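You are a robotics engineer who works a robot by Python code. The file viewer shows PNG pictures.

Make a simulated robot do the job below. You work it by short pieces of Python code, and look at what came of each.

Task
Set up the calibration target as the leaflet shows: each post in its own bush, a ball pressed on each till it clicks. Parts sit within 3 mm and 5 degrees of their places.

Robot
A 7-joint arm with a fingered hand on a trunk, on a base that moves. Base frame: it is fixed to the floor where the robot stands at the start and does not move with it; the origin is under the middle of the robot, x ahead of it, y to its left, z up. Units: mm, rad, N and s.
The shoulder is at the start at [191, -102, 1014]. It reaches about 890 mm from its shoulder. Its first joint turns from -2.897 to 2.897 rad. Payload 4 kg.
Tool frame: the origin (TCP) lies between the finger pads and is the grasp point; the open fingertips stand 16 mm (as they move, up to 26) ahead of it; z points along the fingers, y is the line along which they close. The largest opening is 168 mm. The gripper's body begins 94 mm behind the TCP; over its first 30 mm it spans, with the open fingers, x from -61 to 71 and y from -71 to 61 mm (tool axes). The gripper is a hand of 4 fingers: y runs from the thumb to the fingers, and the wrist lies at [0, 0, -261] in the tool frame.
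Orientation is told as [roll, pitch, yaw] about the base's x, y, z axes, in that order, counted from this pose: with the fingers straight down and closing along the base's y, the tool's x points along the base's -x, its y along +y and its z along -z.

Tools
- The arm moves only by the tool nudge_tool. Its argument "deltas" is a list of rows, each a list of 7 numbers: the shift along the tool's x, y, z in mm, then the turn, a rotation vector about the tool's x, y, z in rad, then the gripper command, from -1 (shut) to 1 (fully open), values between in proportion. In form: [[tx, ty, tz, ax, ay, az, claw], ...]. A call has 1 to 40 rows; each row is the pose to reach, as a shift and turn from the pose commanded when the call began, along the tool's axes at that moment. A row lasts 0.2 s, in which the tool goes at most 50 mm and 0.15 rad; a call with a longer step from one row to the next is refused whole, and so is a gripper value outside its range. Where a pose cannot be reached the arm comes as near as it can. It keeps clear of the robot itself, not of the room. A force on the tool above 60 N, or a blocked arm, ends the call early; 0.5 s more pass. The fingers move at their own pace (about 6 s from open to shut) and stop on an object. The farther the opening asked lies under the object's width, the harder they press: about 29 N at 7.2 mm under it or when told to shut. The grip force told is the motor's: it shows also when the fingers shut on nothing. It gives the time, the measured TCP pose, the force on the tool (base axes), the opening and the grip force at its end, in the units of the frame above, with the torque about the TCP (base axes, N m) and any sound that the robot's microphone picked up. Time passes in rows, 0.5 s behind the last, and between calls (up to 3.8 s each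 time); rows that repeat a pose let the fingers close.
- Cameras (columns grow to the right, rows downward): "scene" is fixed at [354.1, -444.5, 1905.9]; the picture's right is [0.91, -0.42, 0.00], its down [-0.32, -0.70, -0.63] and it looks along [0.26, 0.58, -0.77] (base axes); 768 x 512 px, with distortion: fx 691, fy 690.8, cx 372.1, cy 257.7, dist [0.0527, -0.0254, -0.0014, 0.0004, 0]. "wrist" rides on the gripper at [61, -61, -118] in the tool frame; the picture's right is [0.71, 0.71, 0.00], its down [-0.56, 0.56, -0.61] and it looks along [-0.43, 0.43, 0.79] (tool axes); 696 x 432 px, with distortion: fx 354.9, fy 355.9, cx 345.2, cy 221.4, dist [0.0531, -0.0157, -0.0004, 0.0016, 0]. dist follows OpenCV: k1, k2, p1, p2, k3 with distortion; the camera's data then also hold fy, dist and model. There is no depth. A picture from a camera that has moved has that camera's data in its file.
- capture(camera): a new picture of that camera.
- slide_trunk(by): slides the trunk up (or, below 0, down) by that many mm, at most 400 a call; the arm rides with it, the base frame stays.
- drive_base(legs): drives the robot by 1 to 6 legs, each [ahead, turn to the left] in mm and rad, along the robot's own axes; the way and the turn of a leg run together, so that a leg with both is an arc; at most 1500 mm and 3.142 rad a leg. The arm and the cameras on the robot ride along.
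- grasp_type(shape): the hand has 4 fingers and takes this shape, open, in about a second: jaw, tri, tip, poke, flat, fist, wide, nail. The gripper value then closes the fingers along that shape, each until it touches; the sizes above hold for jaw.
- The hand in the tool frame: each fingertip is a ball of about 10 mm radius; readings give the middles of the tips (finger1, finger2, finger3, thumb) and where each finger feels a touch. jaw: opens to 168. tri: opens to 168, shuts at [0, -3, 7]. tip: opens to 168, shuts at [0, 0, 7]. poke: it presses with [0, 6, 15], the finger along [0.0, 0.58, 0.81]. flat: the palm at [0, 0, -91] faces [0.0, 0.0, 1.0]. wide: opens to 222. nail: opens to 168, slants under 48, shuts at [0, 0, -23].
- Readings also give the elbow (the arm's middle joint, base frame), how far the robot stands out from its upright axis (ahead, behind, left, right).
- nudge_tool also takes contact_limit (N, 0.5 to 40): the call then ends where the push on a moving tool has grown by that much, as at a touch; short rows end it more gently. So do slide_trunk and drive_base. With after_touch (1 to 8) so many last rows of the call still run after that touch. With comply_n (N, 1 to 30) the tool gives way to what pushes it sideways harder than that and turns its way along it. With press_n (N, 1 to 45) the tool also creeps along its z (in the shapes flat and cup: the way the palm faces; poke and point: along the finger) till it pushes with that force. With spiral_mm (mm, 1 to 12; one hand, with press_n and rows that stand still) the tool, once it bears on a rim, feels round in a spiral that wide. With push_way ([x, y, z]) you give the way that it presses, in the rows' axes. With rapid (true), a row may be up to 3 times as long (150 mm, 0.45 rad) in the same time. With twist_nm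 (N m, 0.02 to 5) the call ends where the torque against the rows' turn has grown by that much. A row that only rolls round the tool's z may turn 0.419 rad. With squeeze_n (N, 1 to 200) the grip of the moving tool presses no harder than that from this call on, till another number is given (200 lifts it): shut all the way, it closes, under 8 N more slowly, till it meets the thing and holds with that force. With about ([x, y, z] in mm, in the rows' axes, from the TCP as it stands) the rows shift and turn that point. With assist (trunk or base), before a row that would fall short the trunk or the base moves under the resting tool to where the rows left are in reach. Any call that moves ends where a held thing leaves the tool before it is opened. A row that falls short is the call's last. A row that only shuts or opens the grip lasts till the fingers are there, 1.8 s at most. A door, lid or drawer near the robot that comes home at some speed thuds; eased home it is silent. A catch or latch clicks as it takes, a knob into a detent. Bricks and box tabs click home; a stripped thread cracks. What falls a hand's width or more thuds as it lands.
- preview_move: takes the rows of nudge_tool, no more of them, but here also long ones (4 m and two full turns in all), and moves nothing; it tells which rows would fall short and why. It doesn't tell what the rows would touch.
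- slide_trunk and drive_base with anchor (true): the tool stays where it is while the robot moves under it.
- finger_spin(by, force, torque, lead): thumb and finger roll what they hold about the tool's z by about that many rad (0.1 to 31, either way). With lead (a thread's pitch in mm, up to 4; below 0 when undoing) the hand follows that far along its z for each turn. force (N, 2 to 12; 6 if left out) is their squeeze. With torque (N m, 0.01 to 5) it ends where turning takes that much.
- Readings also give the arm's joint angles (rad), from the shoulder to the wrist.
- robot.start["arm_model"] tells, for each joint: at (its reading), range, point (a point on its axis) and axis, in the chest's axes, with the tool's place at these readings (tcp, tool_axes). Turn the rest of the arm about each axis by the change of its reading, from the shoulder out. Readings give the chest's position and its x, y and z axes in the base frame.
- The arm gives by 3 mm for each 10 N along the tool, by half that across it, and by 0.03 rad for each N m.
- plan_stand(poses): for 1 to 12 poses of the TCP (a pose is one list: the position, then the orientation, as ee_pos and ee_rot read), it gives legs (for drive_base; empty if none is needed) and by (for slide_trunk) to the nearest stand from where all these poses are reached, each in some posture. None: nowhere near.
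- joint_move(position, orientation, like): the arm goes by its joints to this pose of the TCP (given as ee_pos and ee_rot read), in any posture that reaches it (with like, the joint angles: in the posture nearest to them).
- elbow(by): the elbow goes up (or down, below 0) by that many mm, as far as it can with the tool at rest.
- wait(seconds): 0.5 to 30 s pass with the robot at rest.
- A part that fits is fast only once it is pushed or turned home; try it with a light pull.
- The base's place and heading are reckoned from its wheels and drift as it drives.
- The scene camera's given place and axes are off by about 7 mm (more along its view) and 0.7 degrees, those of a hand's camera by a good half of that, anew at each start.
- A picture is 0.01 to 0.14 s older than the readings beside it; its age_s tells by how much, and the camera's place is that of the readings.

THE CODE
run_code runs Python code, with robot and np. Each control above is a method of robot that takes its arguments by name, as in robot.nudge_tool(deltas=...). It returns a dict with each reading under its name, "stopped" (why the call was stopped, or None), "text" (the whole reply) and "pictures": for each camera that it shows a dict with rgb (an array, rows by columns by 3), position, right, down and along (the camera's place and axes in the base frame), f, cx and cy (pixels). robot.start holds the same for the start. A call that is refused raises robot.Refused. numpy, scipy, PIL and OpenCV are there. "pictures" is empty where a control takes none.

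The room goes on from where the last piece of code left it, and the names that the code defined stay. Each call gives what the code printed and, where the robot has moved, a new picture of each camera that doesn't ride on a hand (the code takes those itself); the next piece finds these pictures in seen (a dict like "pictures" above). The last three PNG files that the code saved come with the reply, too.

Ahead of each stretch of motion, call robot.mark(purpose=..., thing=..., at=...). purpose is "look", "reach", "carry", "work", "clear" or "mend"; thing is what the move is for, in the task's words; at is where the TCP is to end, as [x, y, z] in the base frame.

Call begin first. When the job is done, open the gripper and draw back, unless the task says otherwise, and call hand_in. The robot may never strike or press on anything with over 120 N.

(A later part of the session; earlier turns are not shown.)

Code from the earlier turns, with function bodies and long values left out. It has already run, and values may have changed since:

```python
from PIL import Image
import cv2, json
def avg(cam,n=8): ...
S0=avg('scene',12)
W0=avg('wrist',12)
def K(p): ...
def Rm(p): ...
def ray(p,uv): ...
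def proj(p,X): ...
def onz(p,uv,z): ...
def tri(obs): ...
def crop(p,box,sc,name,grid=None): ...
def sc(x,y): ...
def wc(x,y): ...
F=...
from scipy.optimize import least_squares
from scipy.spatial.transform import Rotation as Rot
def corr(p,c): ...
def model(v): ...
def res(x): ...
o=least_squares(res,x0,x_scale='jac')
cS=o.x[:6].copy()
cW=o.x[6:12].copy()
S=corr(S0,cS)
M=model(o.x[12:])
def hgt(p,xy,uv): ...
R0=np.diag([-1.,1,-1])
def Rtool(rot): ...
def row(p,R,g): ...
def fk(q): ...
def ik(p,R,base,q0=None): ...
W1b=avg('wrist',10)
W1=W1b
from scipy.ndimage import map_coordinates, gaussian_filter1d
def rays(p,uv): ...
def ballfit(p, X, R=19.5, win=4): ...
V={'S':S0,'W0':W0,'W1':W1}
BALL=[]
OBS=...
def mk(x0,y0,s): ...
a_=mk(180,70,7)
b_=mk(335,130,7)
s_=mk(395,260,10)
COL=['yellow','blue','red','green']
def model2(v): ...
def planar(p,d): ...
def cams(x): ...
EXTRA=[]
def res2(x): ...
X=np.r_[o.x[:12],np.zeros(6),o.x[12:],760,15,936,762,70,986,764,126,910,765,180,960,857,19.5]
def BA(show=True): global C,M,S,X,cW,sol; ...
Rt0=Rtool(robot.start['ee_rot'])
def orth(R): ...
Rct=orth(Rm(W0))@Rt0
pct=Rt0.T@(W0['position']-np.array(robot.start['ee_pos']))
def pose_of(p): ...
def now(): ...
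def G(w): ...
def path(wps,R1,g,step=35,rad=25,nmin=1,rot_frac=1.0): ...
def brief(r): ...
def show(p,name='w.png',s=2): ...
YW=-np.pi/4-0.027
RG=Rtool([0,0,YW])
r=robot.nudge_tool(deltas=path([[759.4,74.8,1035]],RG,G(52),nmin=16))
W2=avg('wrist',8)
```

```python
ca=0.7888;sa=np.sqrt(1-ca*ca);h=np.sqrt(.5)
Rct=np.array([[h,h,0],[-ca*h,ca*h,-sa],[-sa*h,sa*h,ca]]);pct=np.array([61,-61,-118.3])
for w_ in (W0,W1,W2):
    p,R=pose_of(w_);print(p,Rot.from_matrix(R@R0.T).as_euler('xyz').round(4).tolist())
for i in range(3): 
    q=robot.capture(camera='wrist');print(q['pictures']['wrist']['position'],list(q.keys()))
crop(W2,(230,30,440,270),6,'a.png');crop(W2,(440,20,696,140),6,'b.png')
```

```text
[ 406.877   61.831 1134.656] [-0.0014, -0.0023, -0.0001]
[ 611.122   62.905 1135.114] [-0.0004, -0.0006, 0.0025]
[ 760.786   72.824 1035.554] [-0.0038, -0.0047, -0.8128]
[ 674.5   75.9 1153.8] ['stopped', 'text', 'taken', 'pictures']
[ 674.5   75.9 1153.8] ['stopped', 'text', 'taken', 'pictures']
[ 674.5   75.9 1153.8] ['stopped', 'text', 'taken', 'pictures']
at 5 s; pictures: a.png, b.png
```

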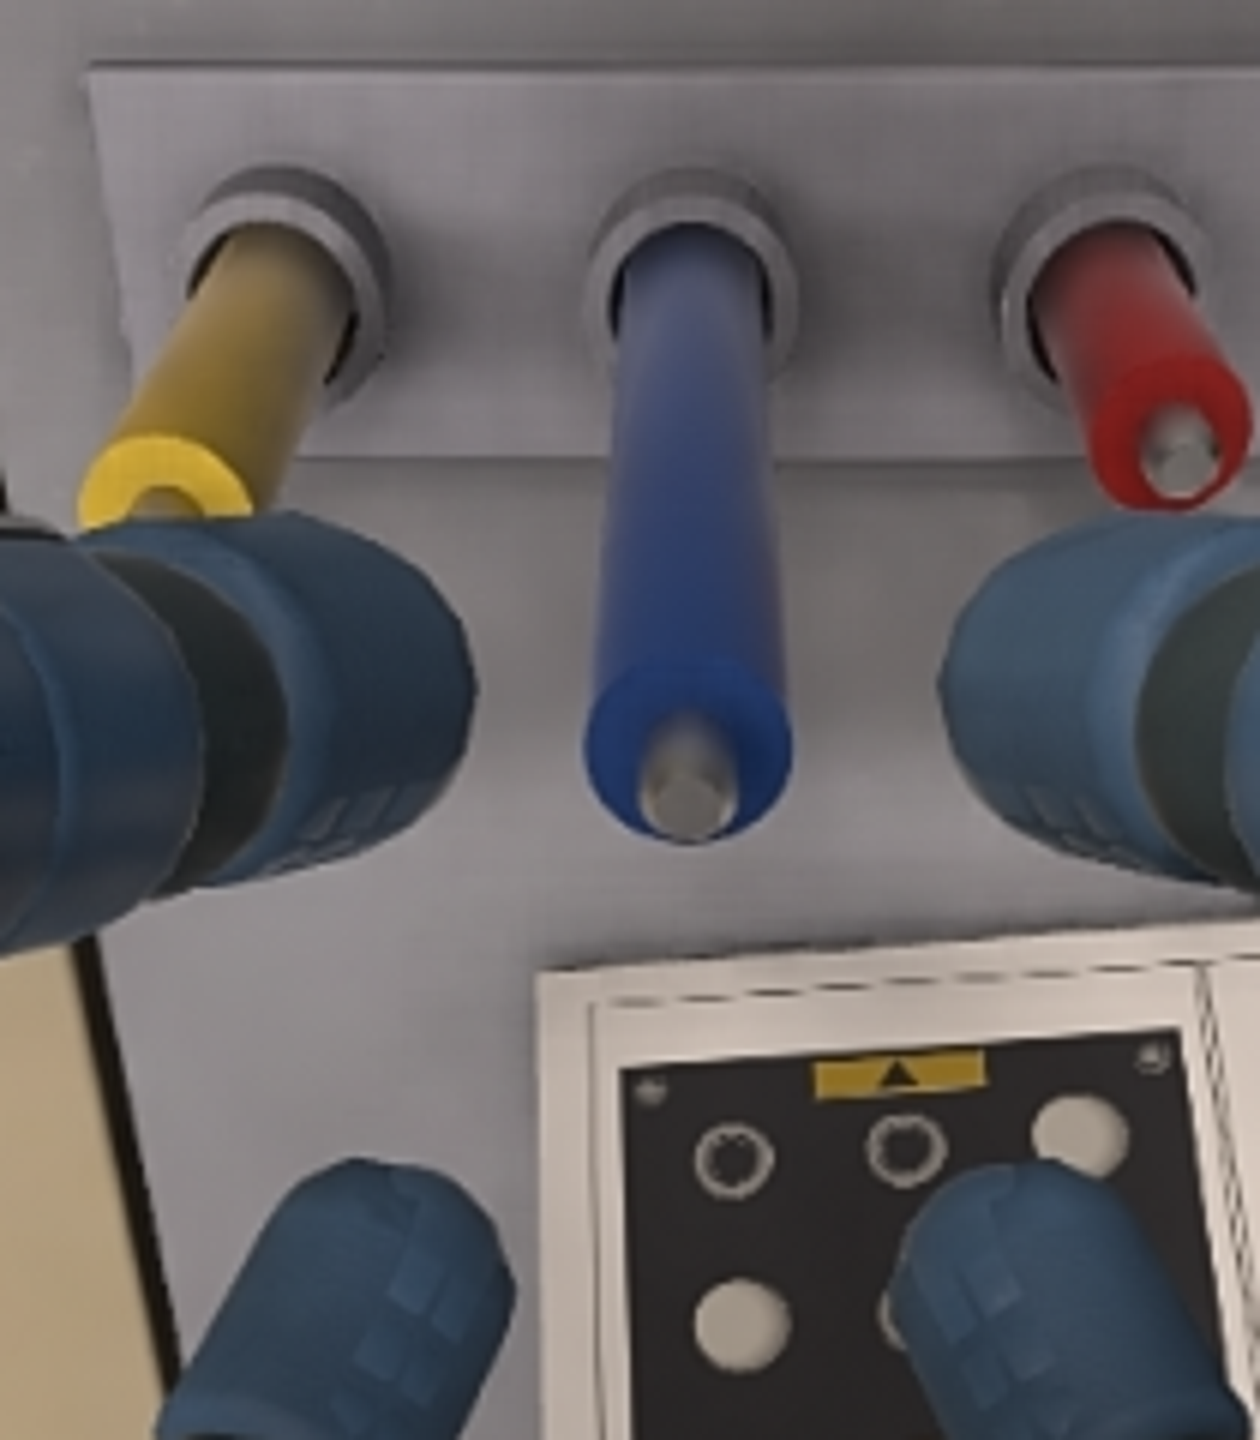

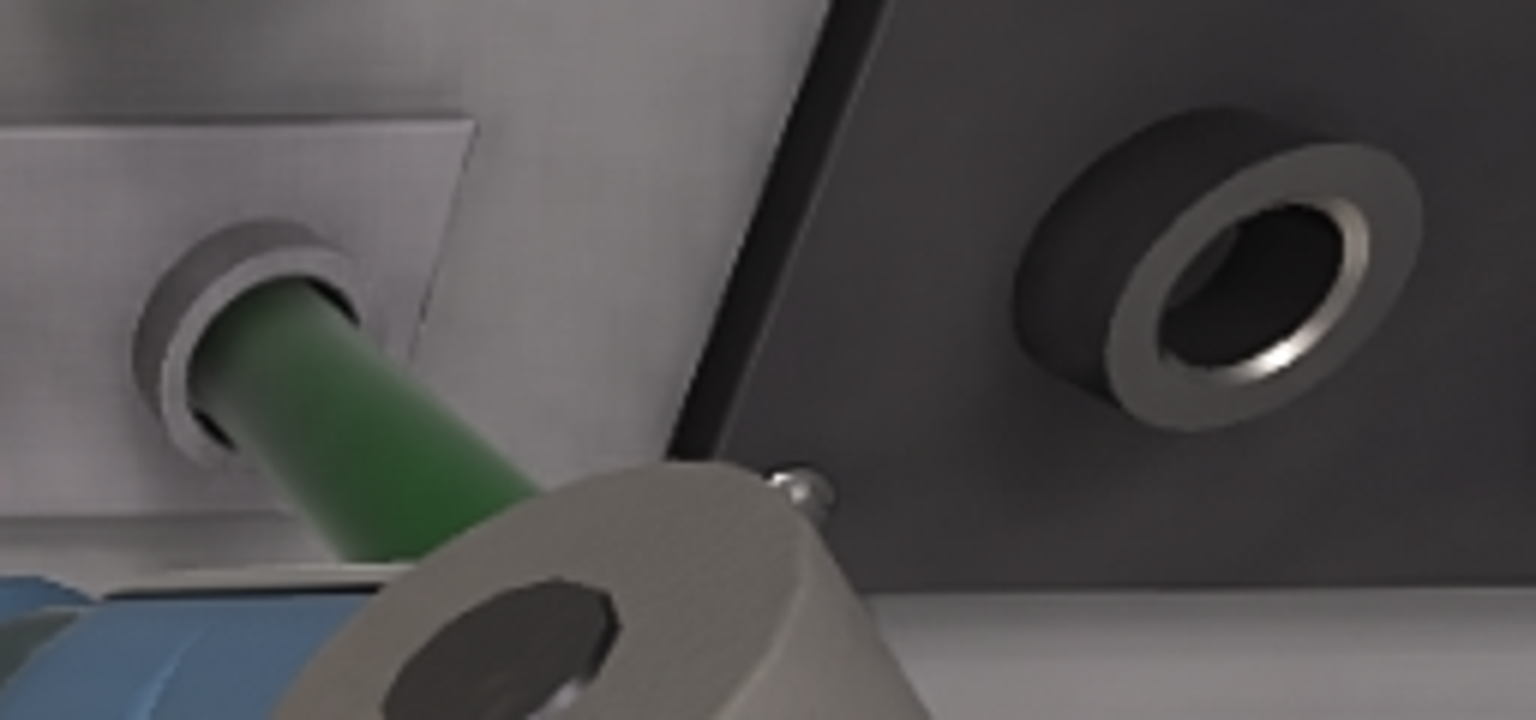

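```python
V['W2']=W2;a_=mk(230,30,6);b_=mk(440,20,6)
OBS+=[('W2','Tblue',a_(689,750),.3),('W2','Tred',a_(1171,433),.3),('W2','Tyellow',a_(165,516),.6),('W2','Cblue',a_(692,298),.5),('W2','Cred',a_(1112,297),.6),('W2','Cyellow',a_(272,298),.6),('W2','Cgreen',b_(275,355),.6),('W2','BR',b_(1264,287),.3)]
def res2(x):
    C=cams(x);M=model2(x[18:48]);r=[]
    for vn in V:
        ob=[o_ for o_ in OBS if o_[0]==vn]
        if ob: r+=list(((proj(C[vn],[M[o_[1]] for o_ in ob])-np.array([o_[2] for o_ in ob]))/np.array([[o_[3]] for o_ in ob])).ravel())
    for vn,k,al in BALL: r.append((np.arcsin(x[47]/np.linalg.norm(M[k]-C[vn]['position']))-al)*C[vn]['f']/0.3)
    r+=list(x[:3]/[4,4,7])+list(x[3:6]/0.008)+list(x[6:9]/2.5)+list(x[9:12]/0.005)+list(x[12:18]/[3,2,.7,.002,.002,.006])
    r+=list((x[48:].reshape(-1,6)/[.6,.6,.6,.002,.002,.002]).ravel())
    for f in EXTRA: r+=list(f(x,M,C))
    return np.array(r)
def toolcam(c,p=None):
    q=dict(W2 if p is None else p);q['position']=pct;q['right'],q['down'],q['along']=Rct;return corr(q,c)
# symmetry plane of the fingers
def sym(x,M,C):
    T=toolcam(x[6:12])
    return [(proj(T,[17.4,-17.25,7])[0,0]-a_((478+938)/2,0)[0])/.6,(proj(T,[-17.05,17.45,7])[0,0]-a_((516+888)/2,0)[0])/.6]
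EXTRA=[sym]
BA()
def overlay_tips(p,tips,name):
    T=toolcam(cW);im=np.array(Image.fromarray(p['rgb']).resize((696*4,432*4),Image.BICUBIC))
    for t in tips:
        t=np.array(t);d=t-T['position'];d/=np.linalg.norm(d);e1=np.cross(d,[0,0,1]);e1/=np.linalg.norm(e1);e2=np.cross(d,e1)
        for u_ in proj(T,[t+9.3*(np.cos(a)*e1+np.sin(a)*e2) for a in np.arange(0,6.28,.15)]): cv2.circle(im,tuple(((u_+.5)*4).astype(int).tolist()),2,(255,255,0),-1)
    Image.fromarray(im[350:1250,900:1900]).save(name)
overlay_tips(W2,r['fingertips'],'a.png')
```

```text
cost 52.022478080349316 188
scene [-0.6567, 1.426, 10.8148, -0.0079, -0.0105, 0.0088] 
   sd [2.884 2.826 4.699 0.002 0.003 0.004]
wrist [-1.7069, -0.4712, -2.007, 0.0007, -0.0072, -0.0022] 
   sd [0.428 1.828 2.221 0.002 0.003 0.003]
odo [-0.5204, 0.5563, 0.309, 0.0006, 0.0003, 0.002] 
   sd [1.818 1.457 0.624 0.001 0.001 0.002]
plate [685.225 359.503  -0.024 882.396  69.661 102.766 863.48  877.525] 
   sd [2.15  2.099 0.004 3.395 0.406 0.613 3.487 3.387]
balls [611.69  191.574 689.821 160.883 631.149  98.445 617.734  30.391] 
   sd [1.61  1.317 1.617 1.092 1.399 0.931 1.277 0.841]
posts [756.135  17.88  940.973 757.658  71.853 991.035 759.262 125.803 915.75  760.869 180.226 965.508 867.291  18.464] 
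   sd [1.415 0.756 3.081 1.497 0.676 2.957 1.634 0.839 3.262 1.775 1.071 3.085 3.359 0.159]
[[-0.121  0.021 -0.204 -0.     0.     0.   ]
 [ 0.112 -0.241  0.325  0.001  0.001  0.   ]]
at 5 s; pictures: a.png
```

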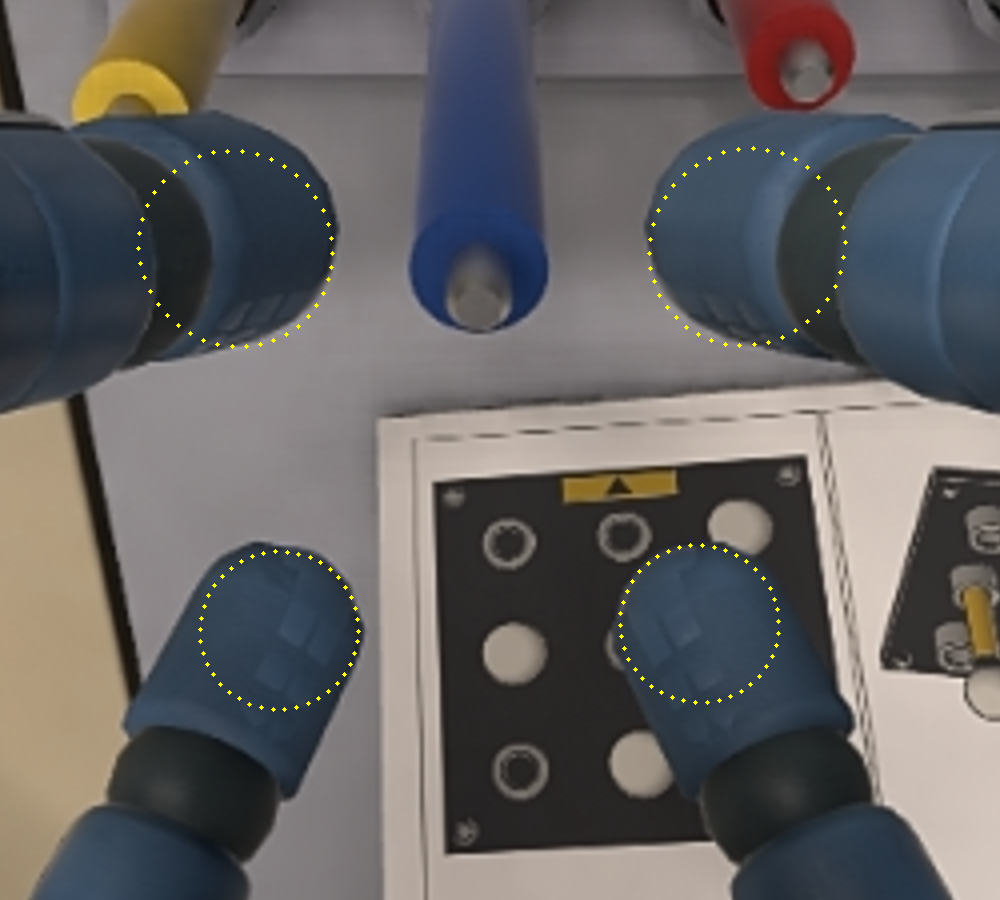

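```python
robot.mark(purpose='reach',thing='blue post',at=[758,72,962])
rows=path([[758,71.9,962]],None,G(32),step=25)
r=robot.nudge_tool(deltas=rows);brief(r)
W3=avg('wrist',6);show(W3);print(pose_of(W3))
def draw(p,cam,circles,box,s,name):
    im=np.array(Image.fromarray(p['rgb']).crop(box).resize(((box[2]-box[0])*s,(box[3]-box[1])*s),Image.BICUBIC))
    for c,rad,col in circles:
        for u_ in proj(cam,[np.array(c)+rad*np.array([np.cos(a),np.sin(a),0]) for a in np.arange(0,6.28,.17)]): cv2.circle(im,tuple(((u_+.5-box[:2])*s).round().astype(int).tolist()),1,col,-1)
    Image.fromarray(im).save(name)
pz=pose_of(W3)[0][2]
draw(W3,toolcam(cW),[([0,0,pz-991],9,(255,255,0)),([0,0,pz-867.3],13.5,(255,255,0))],(240,60,450,320),5,'a.png')
```

```text
clock: 6.6
ee_pos: [757.8, 72.1, 962.6]
ee_rot: [-0.005, -0.004, -0.811]
force: [-0.2, 0.5, 0.7]
wrist_torque: [0.01, 0.01, -0.01]
width: 31.3
finger_force: 0.0
fingertips: [[23.4, -0.2, 6.5], [0.1, 25.1, 5.0], [-24.3, -0.1, 6.6], [0.3, -24.7, 7.2]]
joint angles: [0.267, -0.607, 0.208, 1.92, 0.012, 1.018, -0.426]
joints allow a turn about the tool's z of: [3.665, -2.618]
chest position: [207.4, -0.5, 1093.8]
(array([758.437,  70.934, 962.881]), array([[-0.688,  0.726, -0.002],
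       [ 0.726,  0.688, -0.009],
       [-0.005, -0.007, -1.   ]]))
at 7 s; pictures: scene, w.png, a.png
```

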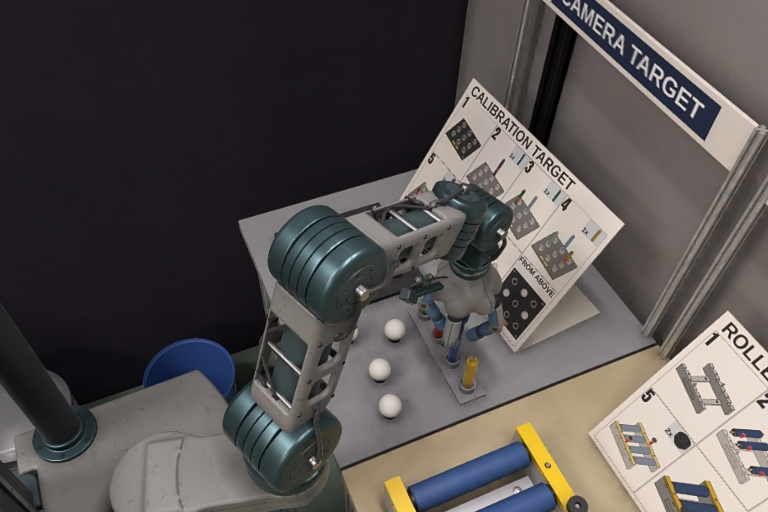

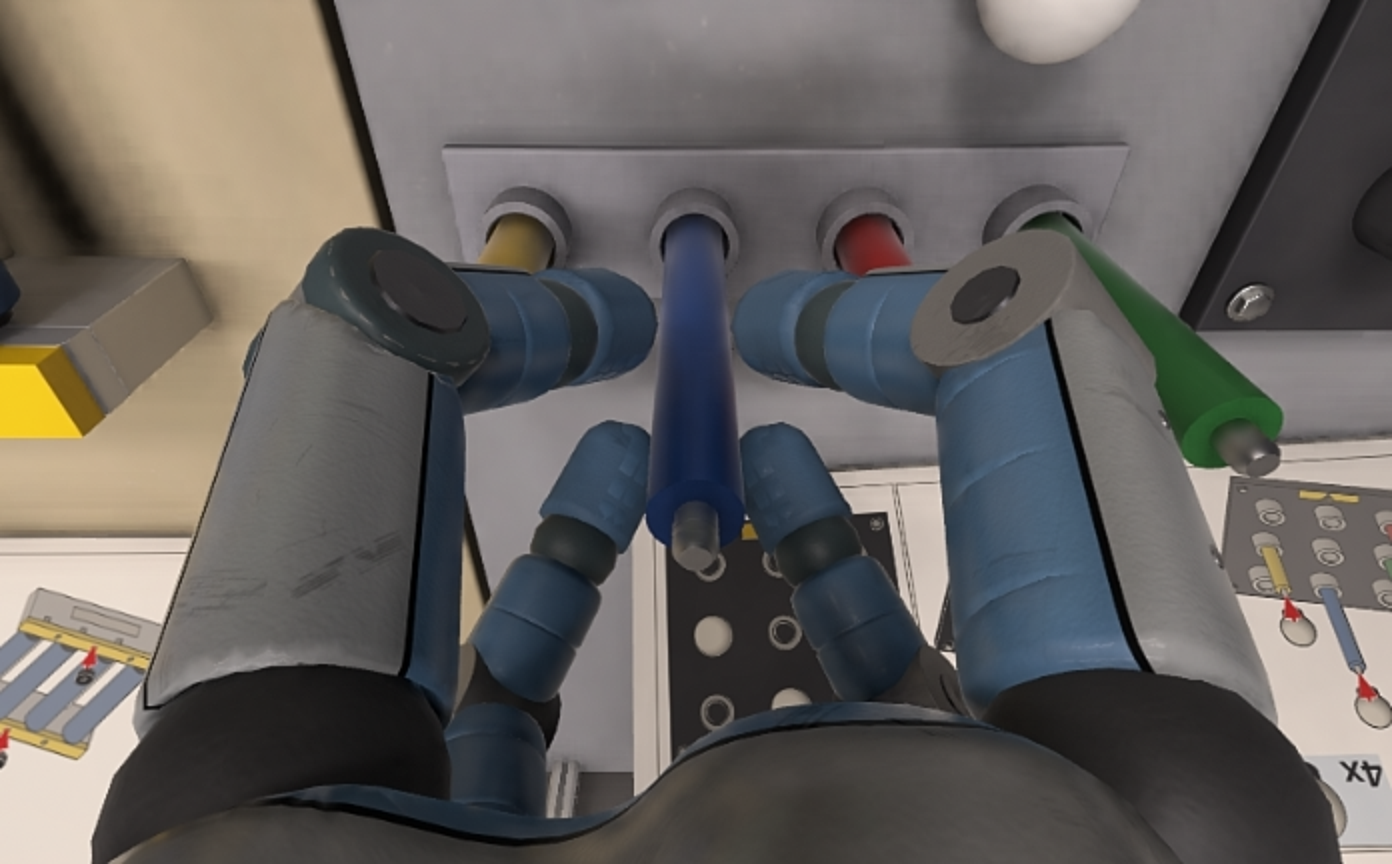

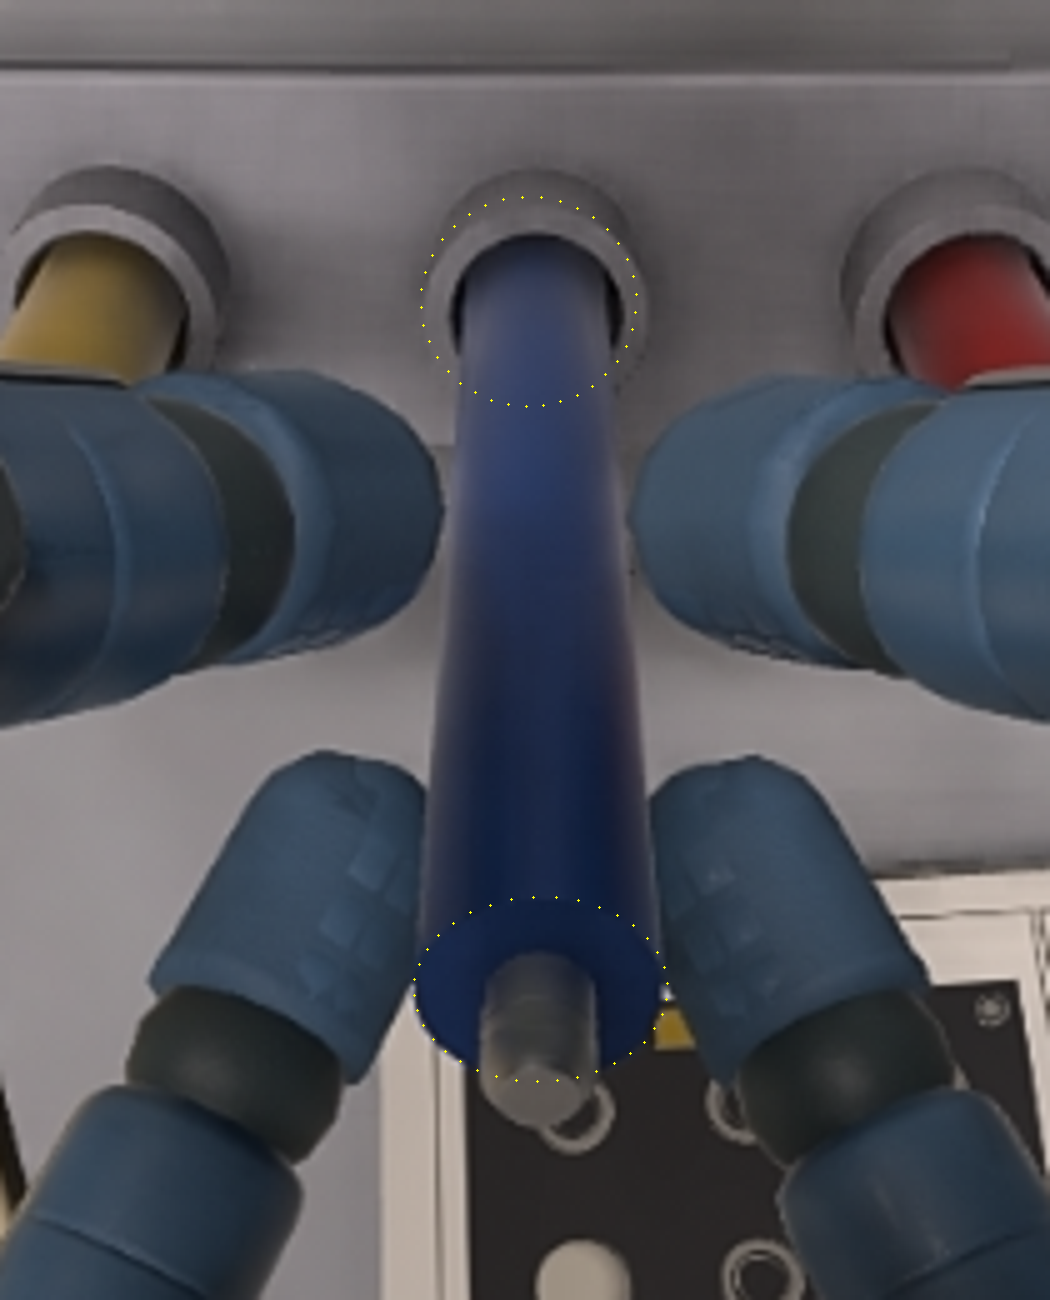

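```python
r=robot.nudge_tool(deltas=[[0,0,0,0,0,0,-1]]);brief(r)
W4=avg('wrist',6);print(pose_of(W4))
draw(W4,toolcam(cW),[([0,0,pz-991],9,(255,255,0)),([0,0,pz-867.3],13.5,(255,255,0))],(240,60,450,320),5,'a.png')
crop(W3,(540,100,696,260),7,'b.png')
```

```text
clock: 8.2
ee_pos: [758.1, 72.1, 962.4]
ee_rot: [-0.003, -0.004, -0.811]
force: [-0.4, -0.1, -1.6]
mean force: [0.07, -0.14, 0.19]
wrist_torque: [0.0, -0.01, -0.02]
width: 14.6
finger_force: 29.3
fingertips: [[15.1, 0.0, 6.1], [-0.1, 16.5, 5.8], [-15.4, 0.3, 5.8], [0.1, -14.1, 5.7]]
touch: [[9.1, 1.2, 6.2], [0.1, 9.7, 6.2], [-8.9, 0.9, 5.5], [-0.1, -8.6, 4.4]]
joint angles: [0.267, -0.607, 0.208, 1.92, 0.012, 1.016, -0.426]
joints allow a turn about the tool's z of: [3.665, -2.618]
chest position: [207.6, -0.5, 1093.8]
(array([758.735,  70.997, 962.65 ]), array([[-0.688,  0.726, -0.001],
       [ 0.726,  0.688, -0.008],
       [-0.005, -0.006, -1.   ]]))
at 8 s; pictures: scene, a.png, b.png
```

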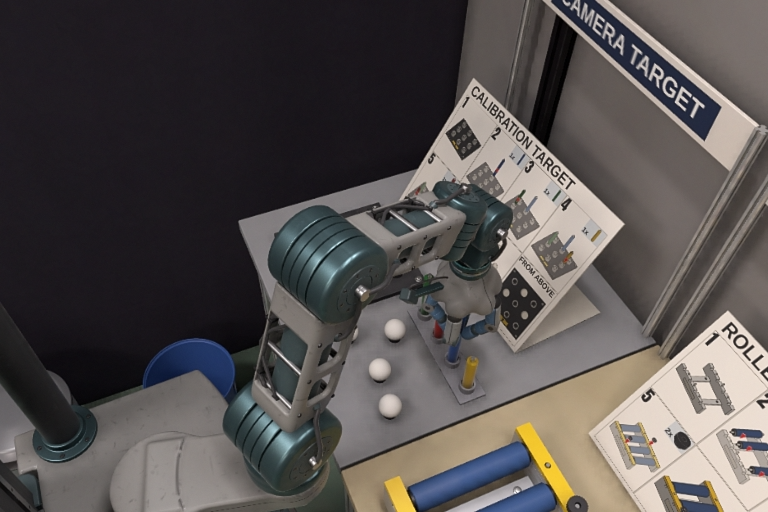

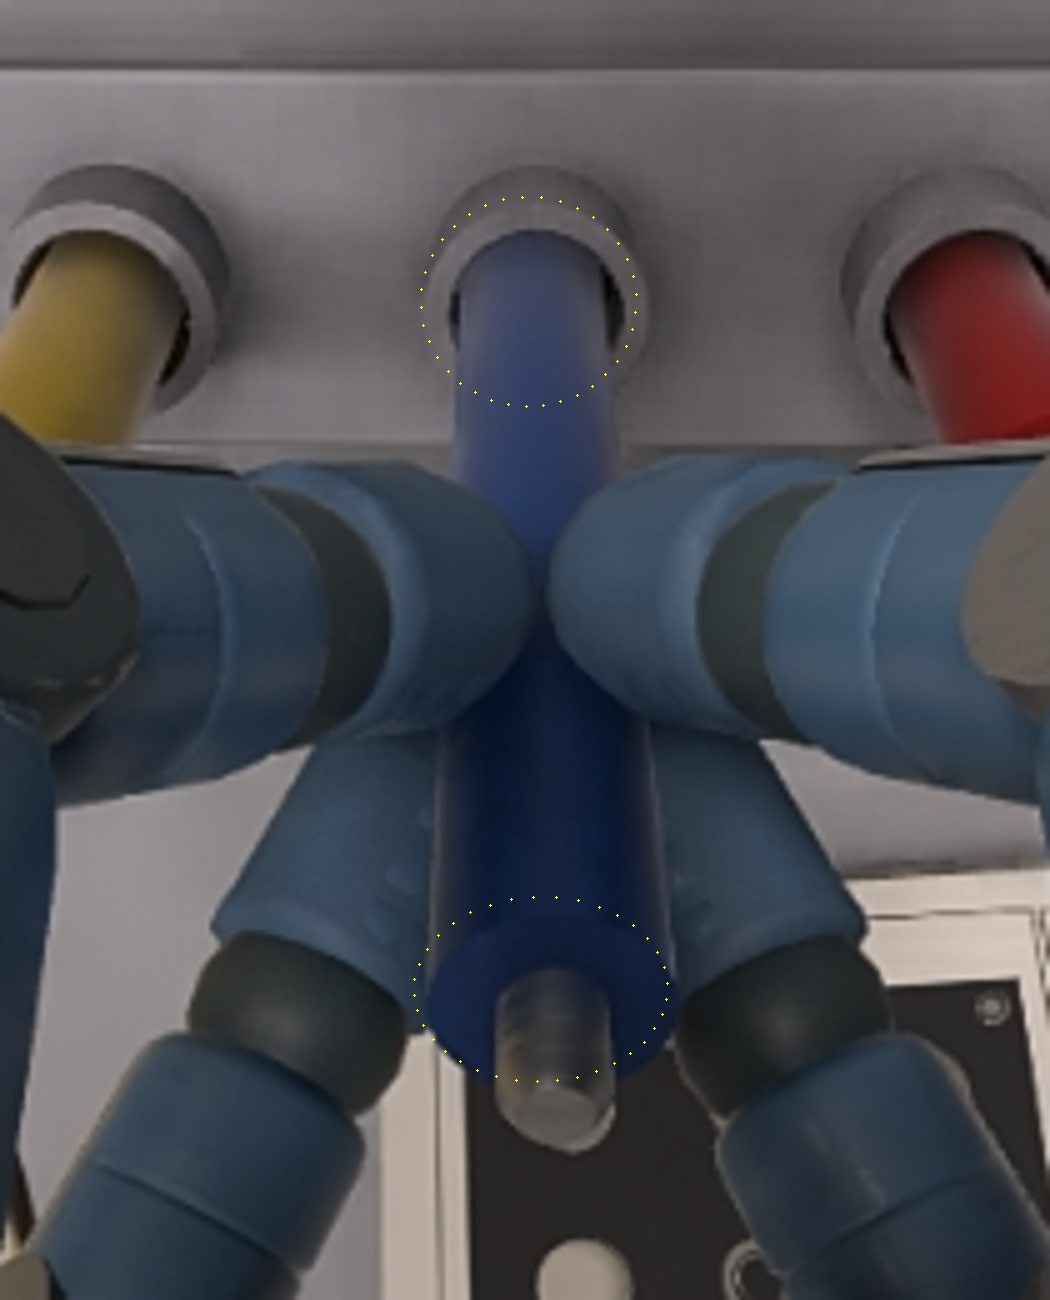

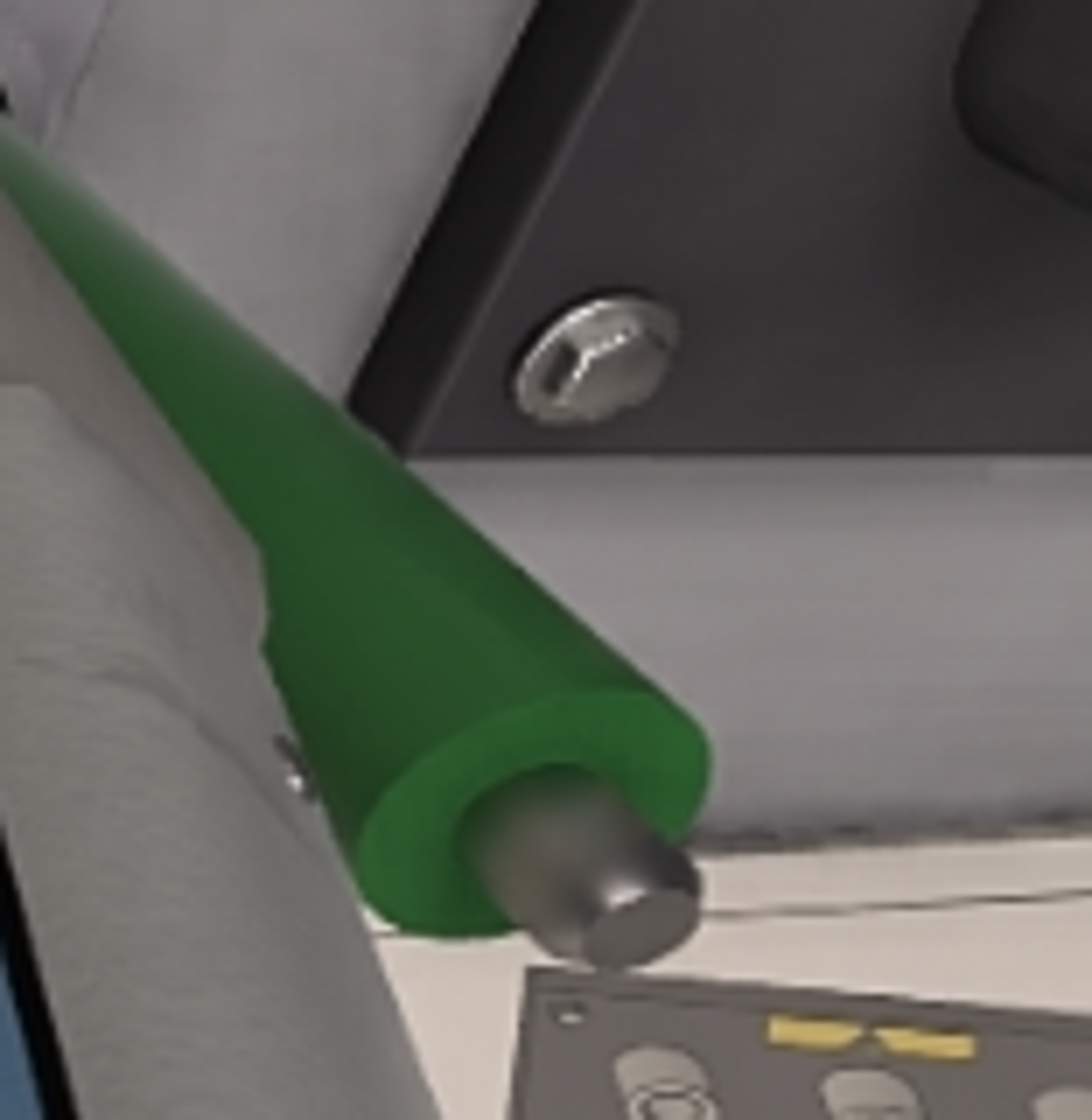

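```python
V['W3']=W3;a_=mk(240,60,5);b_=mk(540,100,7)
OBS+=[('W3','Tblue',a_(538,992),.4),('W3','Cblue',a_(536,318),.6),('W3','Tgreen',b_(533,817),.4),('W3','sBR',b_(600,362),.6)]
BA()
RG=Rtool([0.002,-0.003,YW])
t=M['BM'];print(t)
robot.mark(purpose='carry',thing='blue post',at=[float(t[0]),float(t[1]),1004])
p0,_=now()
rows=path([[p0[0],p0[1],1012],[722,118,1026],[722,205,1026],[t[0],t[1]-15,1020],[t[0],t[1],1004]],RG,-1,step=32)
r=robot.nudge_tool(deltas=rows);brief(r)
W5=avg('wrist',8);show(W5);print(pose_of(W5));crop(W5,(240,60,450,320),5,'a.png')
```

```text
cost 100.31882169752251 202
scene [1.5747, 8.0953, 26.5896, -0.0075, -0.0196, -0.0019] 
   sd [3.007 3.425 4.53  0.003 0.003 0.004]
wrist [-14.0515, 1.45, -0.2276, -0.0012, 0.0016, -0.014] 
   sd [0.488 1.931 2.115 0.002 0.003 0.004]
odo [-1.6912, 1.3259, -0.4701, 0.0002, 0.0019, 0.0015] 
   sd [1.859 1.594 0.659 0.001 0.002 0.002]
plate [692.717 339.625  -0.039 888.439  67.93  100.158 870.031 883.855] 
   sd [2.415 2.017 0.005 3.289 0.397 0.582 3.358 3.289]
balls [618.667 176.909 694.369 145.734 636.353  85.731 622.344  19.511] 
   sd [1.741 1.314 1.704 1.044 1.447 0.922 1.28  0.839]
posts [757.131   5.359 945.685 759.712  58.017 993.676 761.735 110.649 920.811 764.218 163.683 968.89  873.591  18.022] 
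   sd [1.387 0.689 2.977 1.47  0.624 2.816 1.658 0.764 3.122 1.82  0.984 2.889 3.202 0.155]
[[ 0.394 -4.467 -0.702 -0.001 -0.002 -0.001]
 [ 0.     0.44   1.236  0.004  0.001  0.001]
 [ 0.642  1.348 -0.621 -0.     0.     0.   ]]
[760.596 336.999 888.439]
clock: 11.4
ee_pos: [760.4, 339.7, 1004.4]
ee_rot: [0.006, 0.0, -0.814]
force: [0.3, 0.4, -1.2]
wrist_torque: [-0.02, 0.01, 0.0]
width: 15.3
finger_force: 29.4
fingertips: [[15.1, 0.0, 6.1], [-0.1, 16.5, 5.8], [-15.4, 0.3, 5.8], [0.1, -14.1, 5.7]]
touch: [[8.2, 1.0, 6.6], [0.0, 10.2, 5.2], [-9.5, 0.5, 6.4], [-0.4, -8.3, 5.2]]
joint angles: [-0.232, -0.501, 0.515, 1.318, 0.002, 1.302, -0.024]
joints allow a turn about the tool's z of: [3.142, -2.967]
chest position: [207.6, -0.3, 1093.8]
(array([ 759.648,  337.645, 1004.825]), array([[-0.688,  0.726,  0.003],
       [ 0.726,  0.688,  0.001],
       [-0.001,  0.003, -1.   ]]))
at 11 s; pictures: scene, w.png, a.png
```

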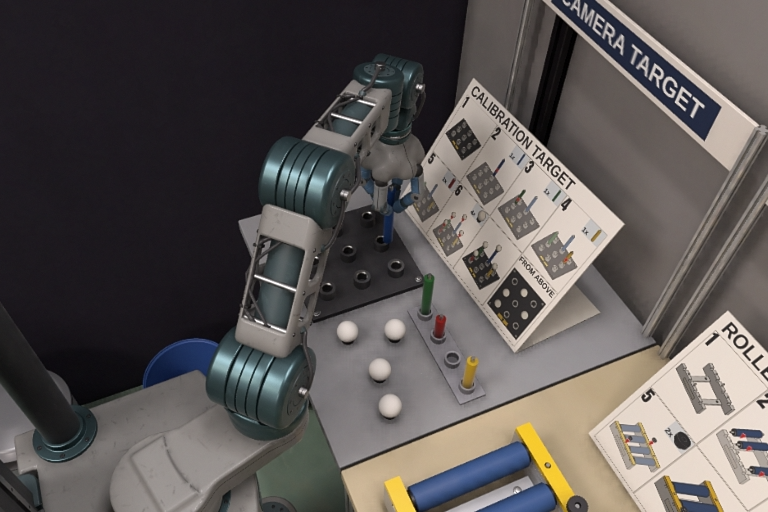

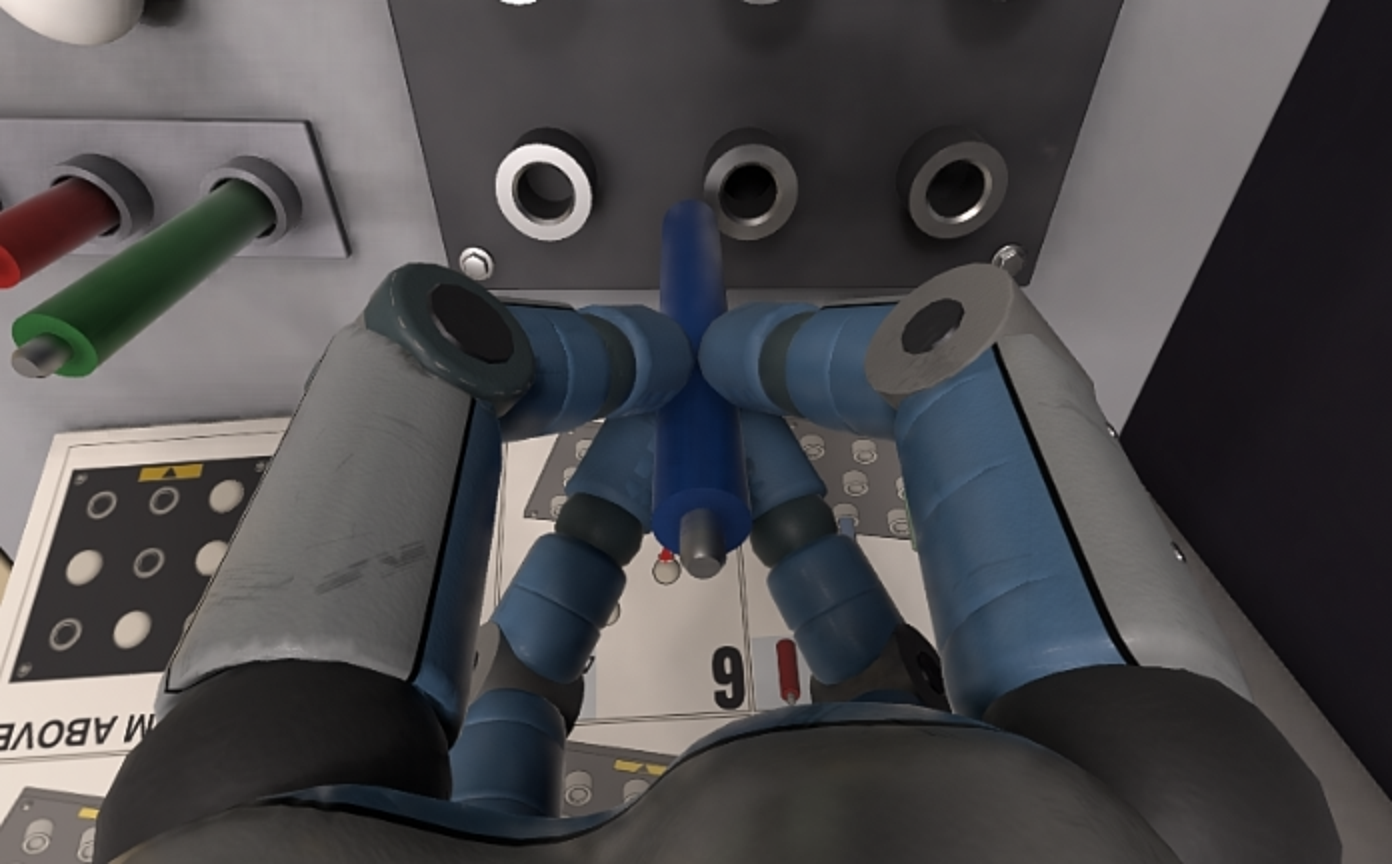

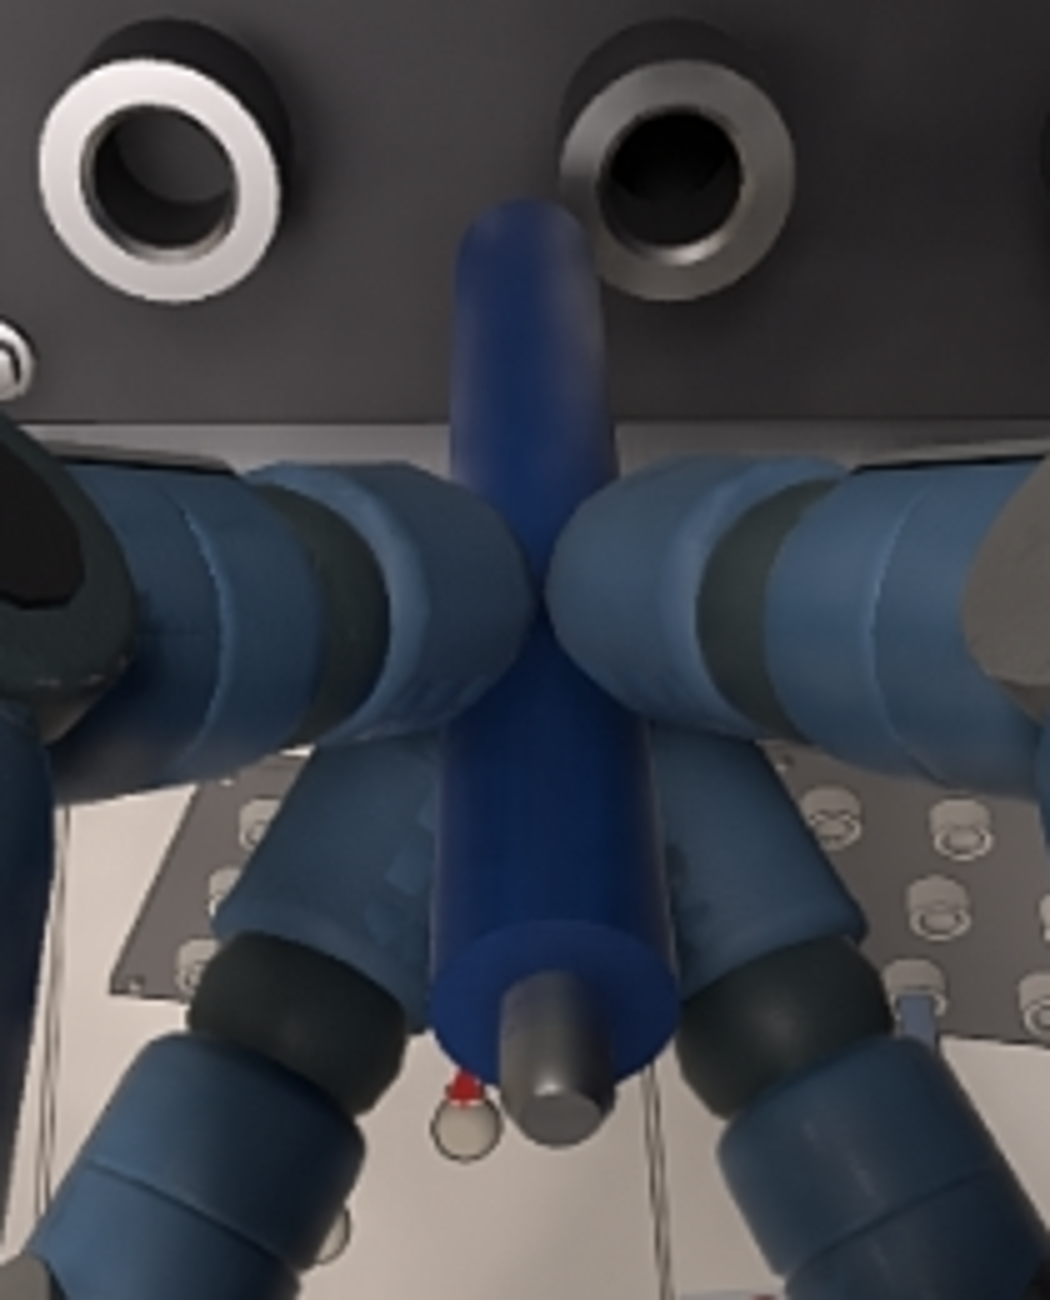

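```python
def sym(x,M,C):
    T=toolcam(x[6:12])
    return [(proj(T,[17.4,-17.25,7])[0,0]-(229.5+708/6))/.6,(proj(T,[-17.05,17.45,7])[0,0]-(229.5+702/6))/.6]
EXTRA=[sym]
V['W5']=W5;a_=mk(240,60,5);h_=mk(0,0,2)
OBS+=[('W5','BR',a_(160,181),.3),('W5','BM',a_(677,181),.3),('W5','BL',h_(957.5,189.5),.4),('W5','Tgreen',h_(54,346),.6)]
BA()
def circfit(p,cam,c,rad,win=2.5,ang=(0,2*np.pi),fixr=False,chan=None,sign=0,nrm=None):
    # fit a level circle (in cam's frame, z fixed); returns centre, radius
    g=p['rgb'].astype(float);c=np.array(c,float)
    for it in range(3):
        th=np.linspace(*ang,72,endpoint=False);E=np.c_[np.cos(th),np.sin(th),0*th]
        U=proj(cam,c+rad*E);U2=proj(cam,c+(rad+.1)*E);t=np.arange(-win,win+.01,.1);pts=[]
        for u,u2 in zip(U,U2):
            n=(u2-u)/np.linalg.norm(u2-u);q=u+np.outer(t,n)
            gr=np.array([gaussian_filter1d(map_coordinates(g[:,:,j],[q[:,1],q[:,0]],order=1),4,order=1,mode='nearest')*10 for j in range(3)])
            gr=np.linalg.norm(gr,axis=0) if sign==0 else sign*gr.sum(0)/1.7
            i=gr.argmax()
            if 2<i<len(t)-3 and gr[i]>4: pts.append(q[i])
        D=rays(cam,pts);Q=cam['position']+D*((c[2]-cam['position'][2])/D[:,2])[:,None]
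        s_=least_squares(lambda v:np.linalg.norm(Q[:,:2]-v[:2],axis=1)-(rad if fixr else v[2]),[c[0],c[1],rad],loss='cauchy',f_scale=.15)
        c[:2]=s_.x[:2];rad=rad if fixr else s_.x[2];win=max(1.8,win*.6)
    return c,rad,np.median(abs(s_.fun)),len(pts)
for k in('BR','BM','BL'): print(k,M[k],circfit(W5,C['W5'],M[k],16),circfit(W5,C['W5'],M[k],10.5,win=1.2))
T=toolcam(cW)
print('top',circfit(W5,T,onz(T,a_(555,1008),-28.3),9))
crop(W5,(320,55,410,150),12,'a.png')
S5=avg('scene',8);crop(S5,(350,170,430,280),12,'b.png')
```

```text
cost 58.8240270605121 216
scene [-0.1683, 2.3448, 8.9463, -0.0083, -0.0096, 0.0104] 
   sd [2.772 2.838 3.279 0.002 0.002 0.003]
wrist [-1.8857, -1.3151, -3.0662, 0.0004, -0.0085, -0.0005] 
   sd [0.363 1.858 2.349 0.002 0.002 0.002]
odo [-0.933, 0.2113, 0.2668, 0.001, 0.0005, 0.0031] 
   sd [1.456 1.364 0.613 0.001 0.001 0.002]
plate [683.792 359.763  -0.021 881.643  69.795 102.972 862.845 876.973] 
   sd [1.567 0.812 0.003 2.925 0.211 0.291 2.954 3.008]
balls [610.519 191.09  688.883 160.555 630.27   97.819 617.014  29.585] 
   sd [1.335 0.775 1.291 0.635 1.208 0.636 1.148 0.657]
posts [755.41   17.33  941.044 757.073  71.41  990.665 758.261 125.347 915.918 759.652 179.463 965.669 867.702  18.5  ] 
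   sd [1.14  0.562 2.939 1.142 0.473 2.847 1.22  0.544 3.034 1.226 0.551 2.838 3.018 0.133]
[[-0.204 -0.02  -0.155  0.    -0.     0.   ]
 [-0.234 -0.056  0.415  0.002  0.001  0.001]
 [ 0.423 -0.256 -0.475 -0.002  0.001  0.   ]
 [ 0.03   0.093  0.273  0.001 -0.001 -0.   ]]
BR [752.135 288.546 881.643] (array([752.669, 288.434, 881.643]), np.float64(16.037328139571795), np.float64(0.0677911197368184), 72) (array([752.746, 288.405, 881.643]), np.float64(10.671430292287782), np.float64(0.06172116615624201), 72)
BM [753.572 358.326 881.643] (array([754.246, 358.391, 881.643]), np.float64(15.993883675350517), np.float64(0.06677916073709333), 69) (array([754.441, 358.269, 881.643]), np.float64(10.611870737142782), np.float64(0.09621145621489102), 64)
BL [755.01  428.106 881.643] (array([755.865, 428.302, 881.643]), np.float64(16.02129423113231), np.float64(0.06108749417862391), 72) (array([755.914, 428.432, 881.643]), np.float64(10.725509016482759), np.float64(0.07904877815179923), 70)
top (array([  0.294,   1.181, -28.3  ]), np.float64(8.928628888030572), np.float64(0.13560814258782194), 69)
at 11 s; pictures: a.png, b.png
```

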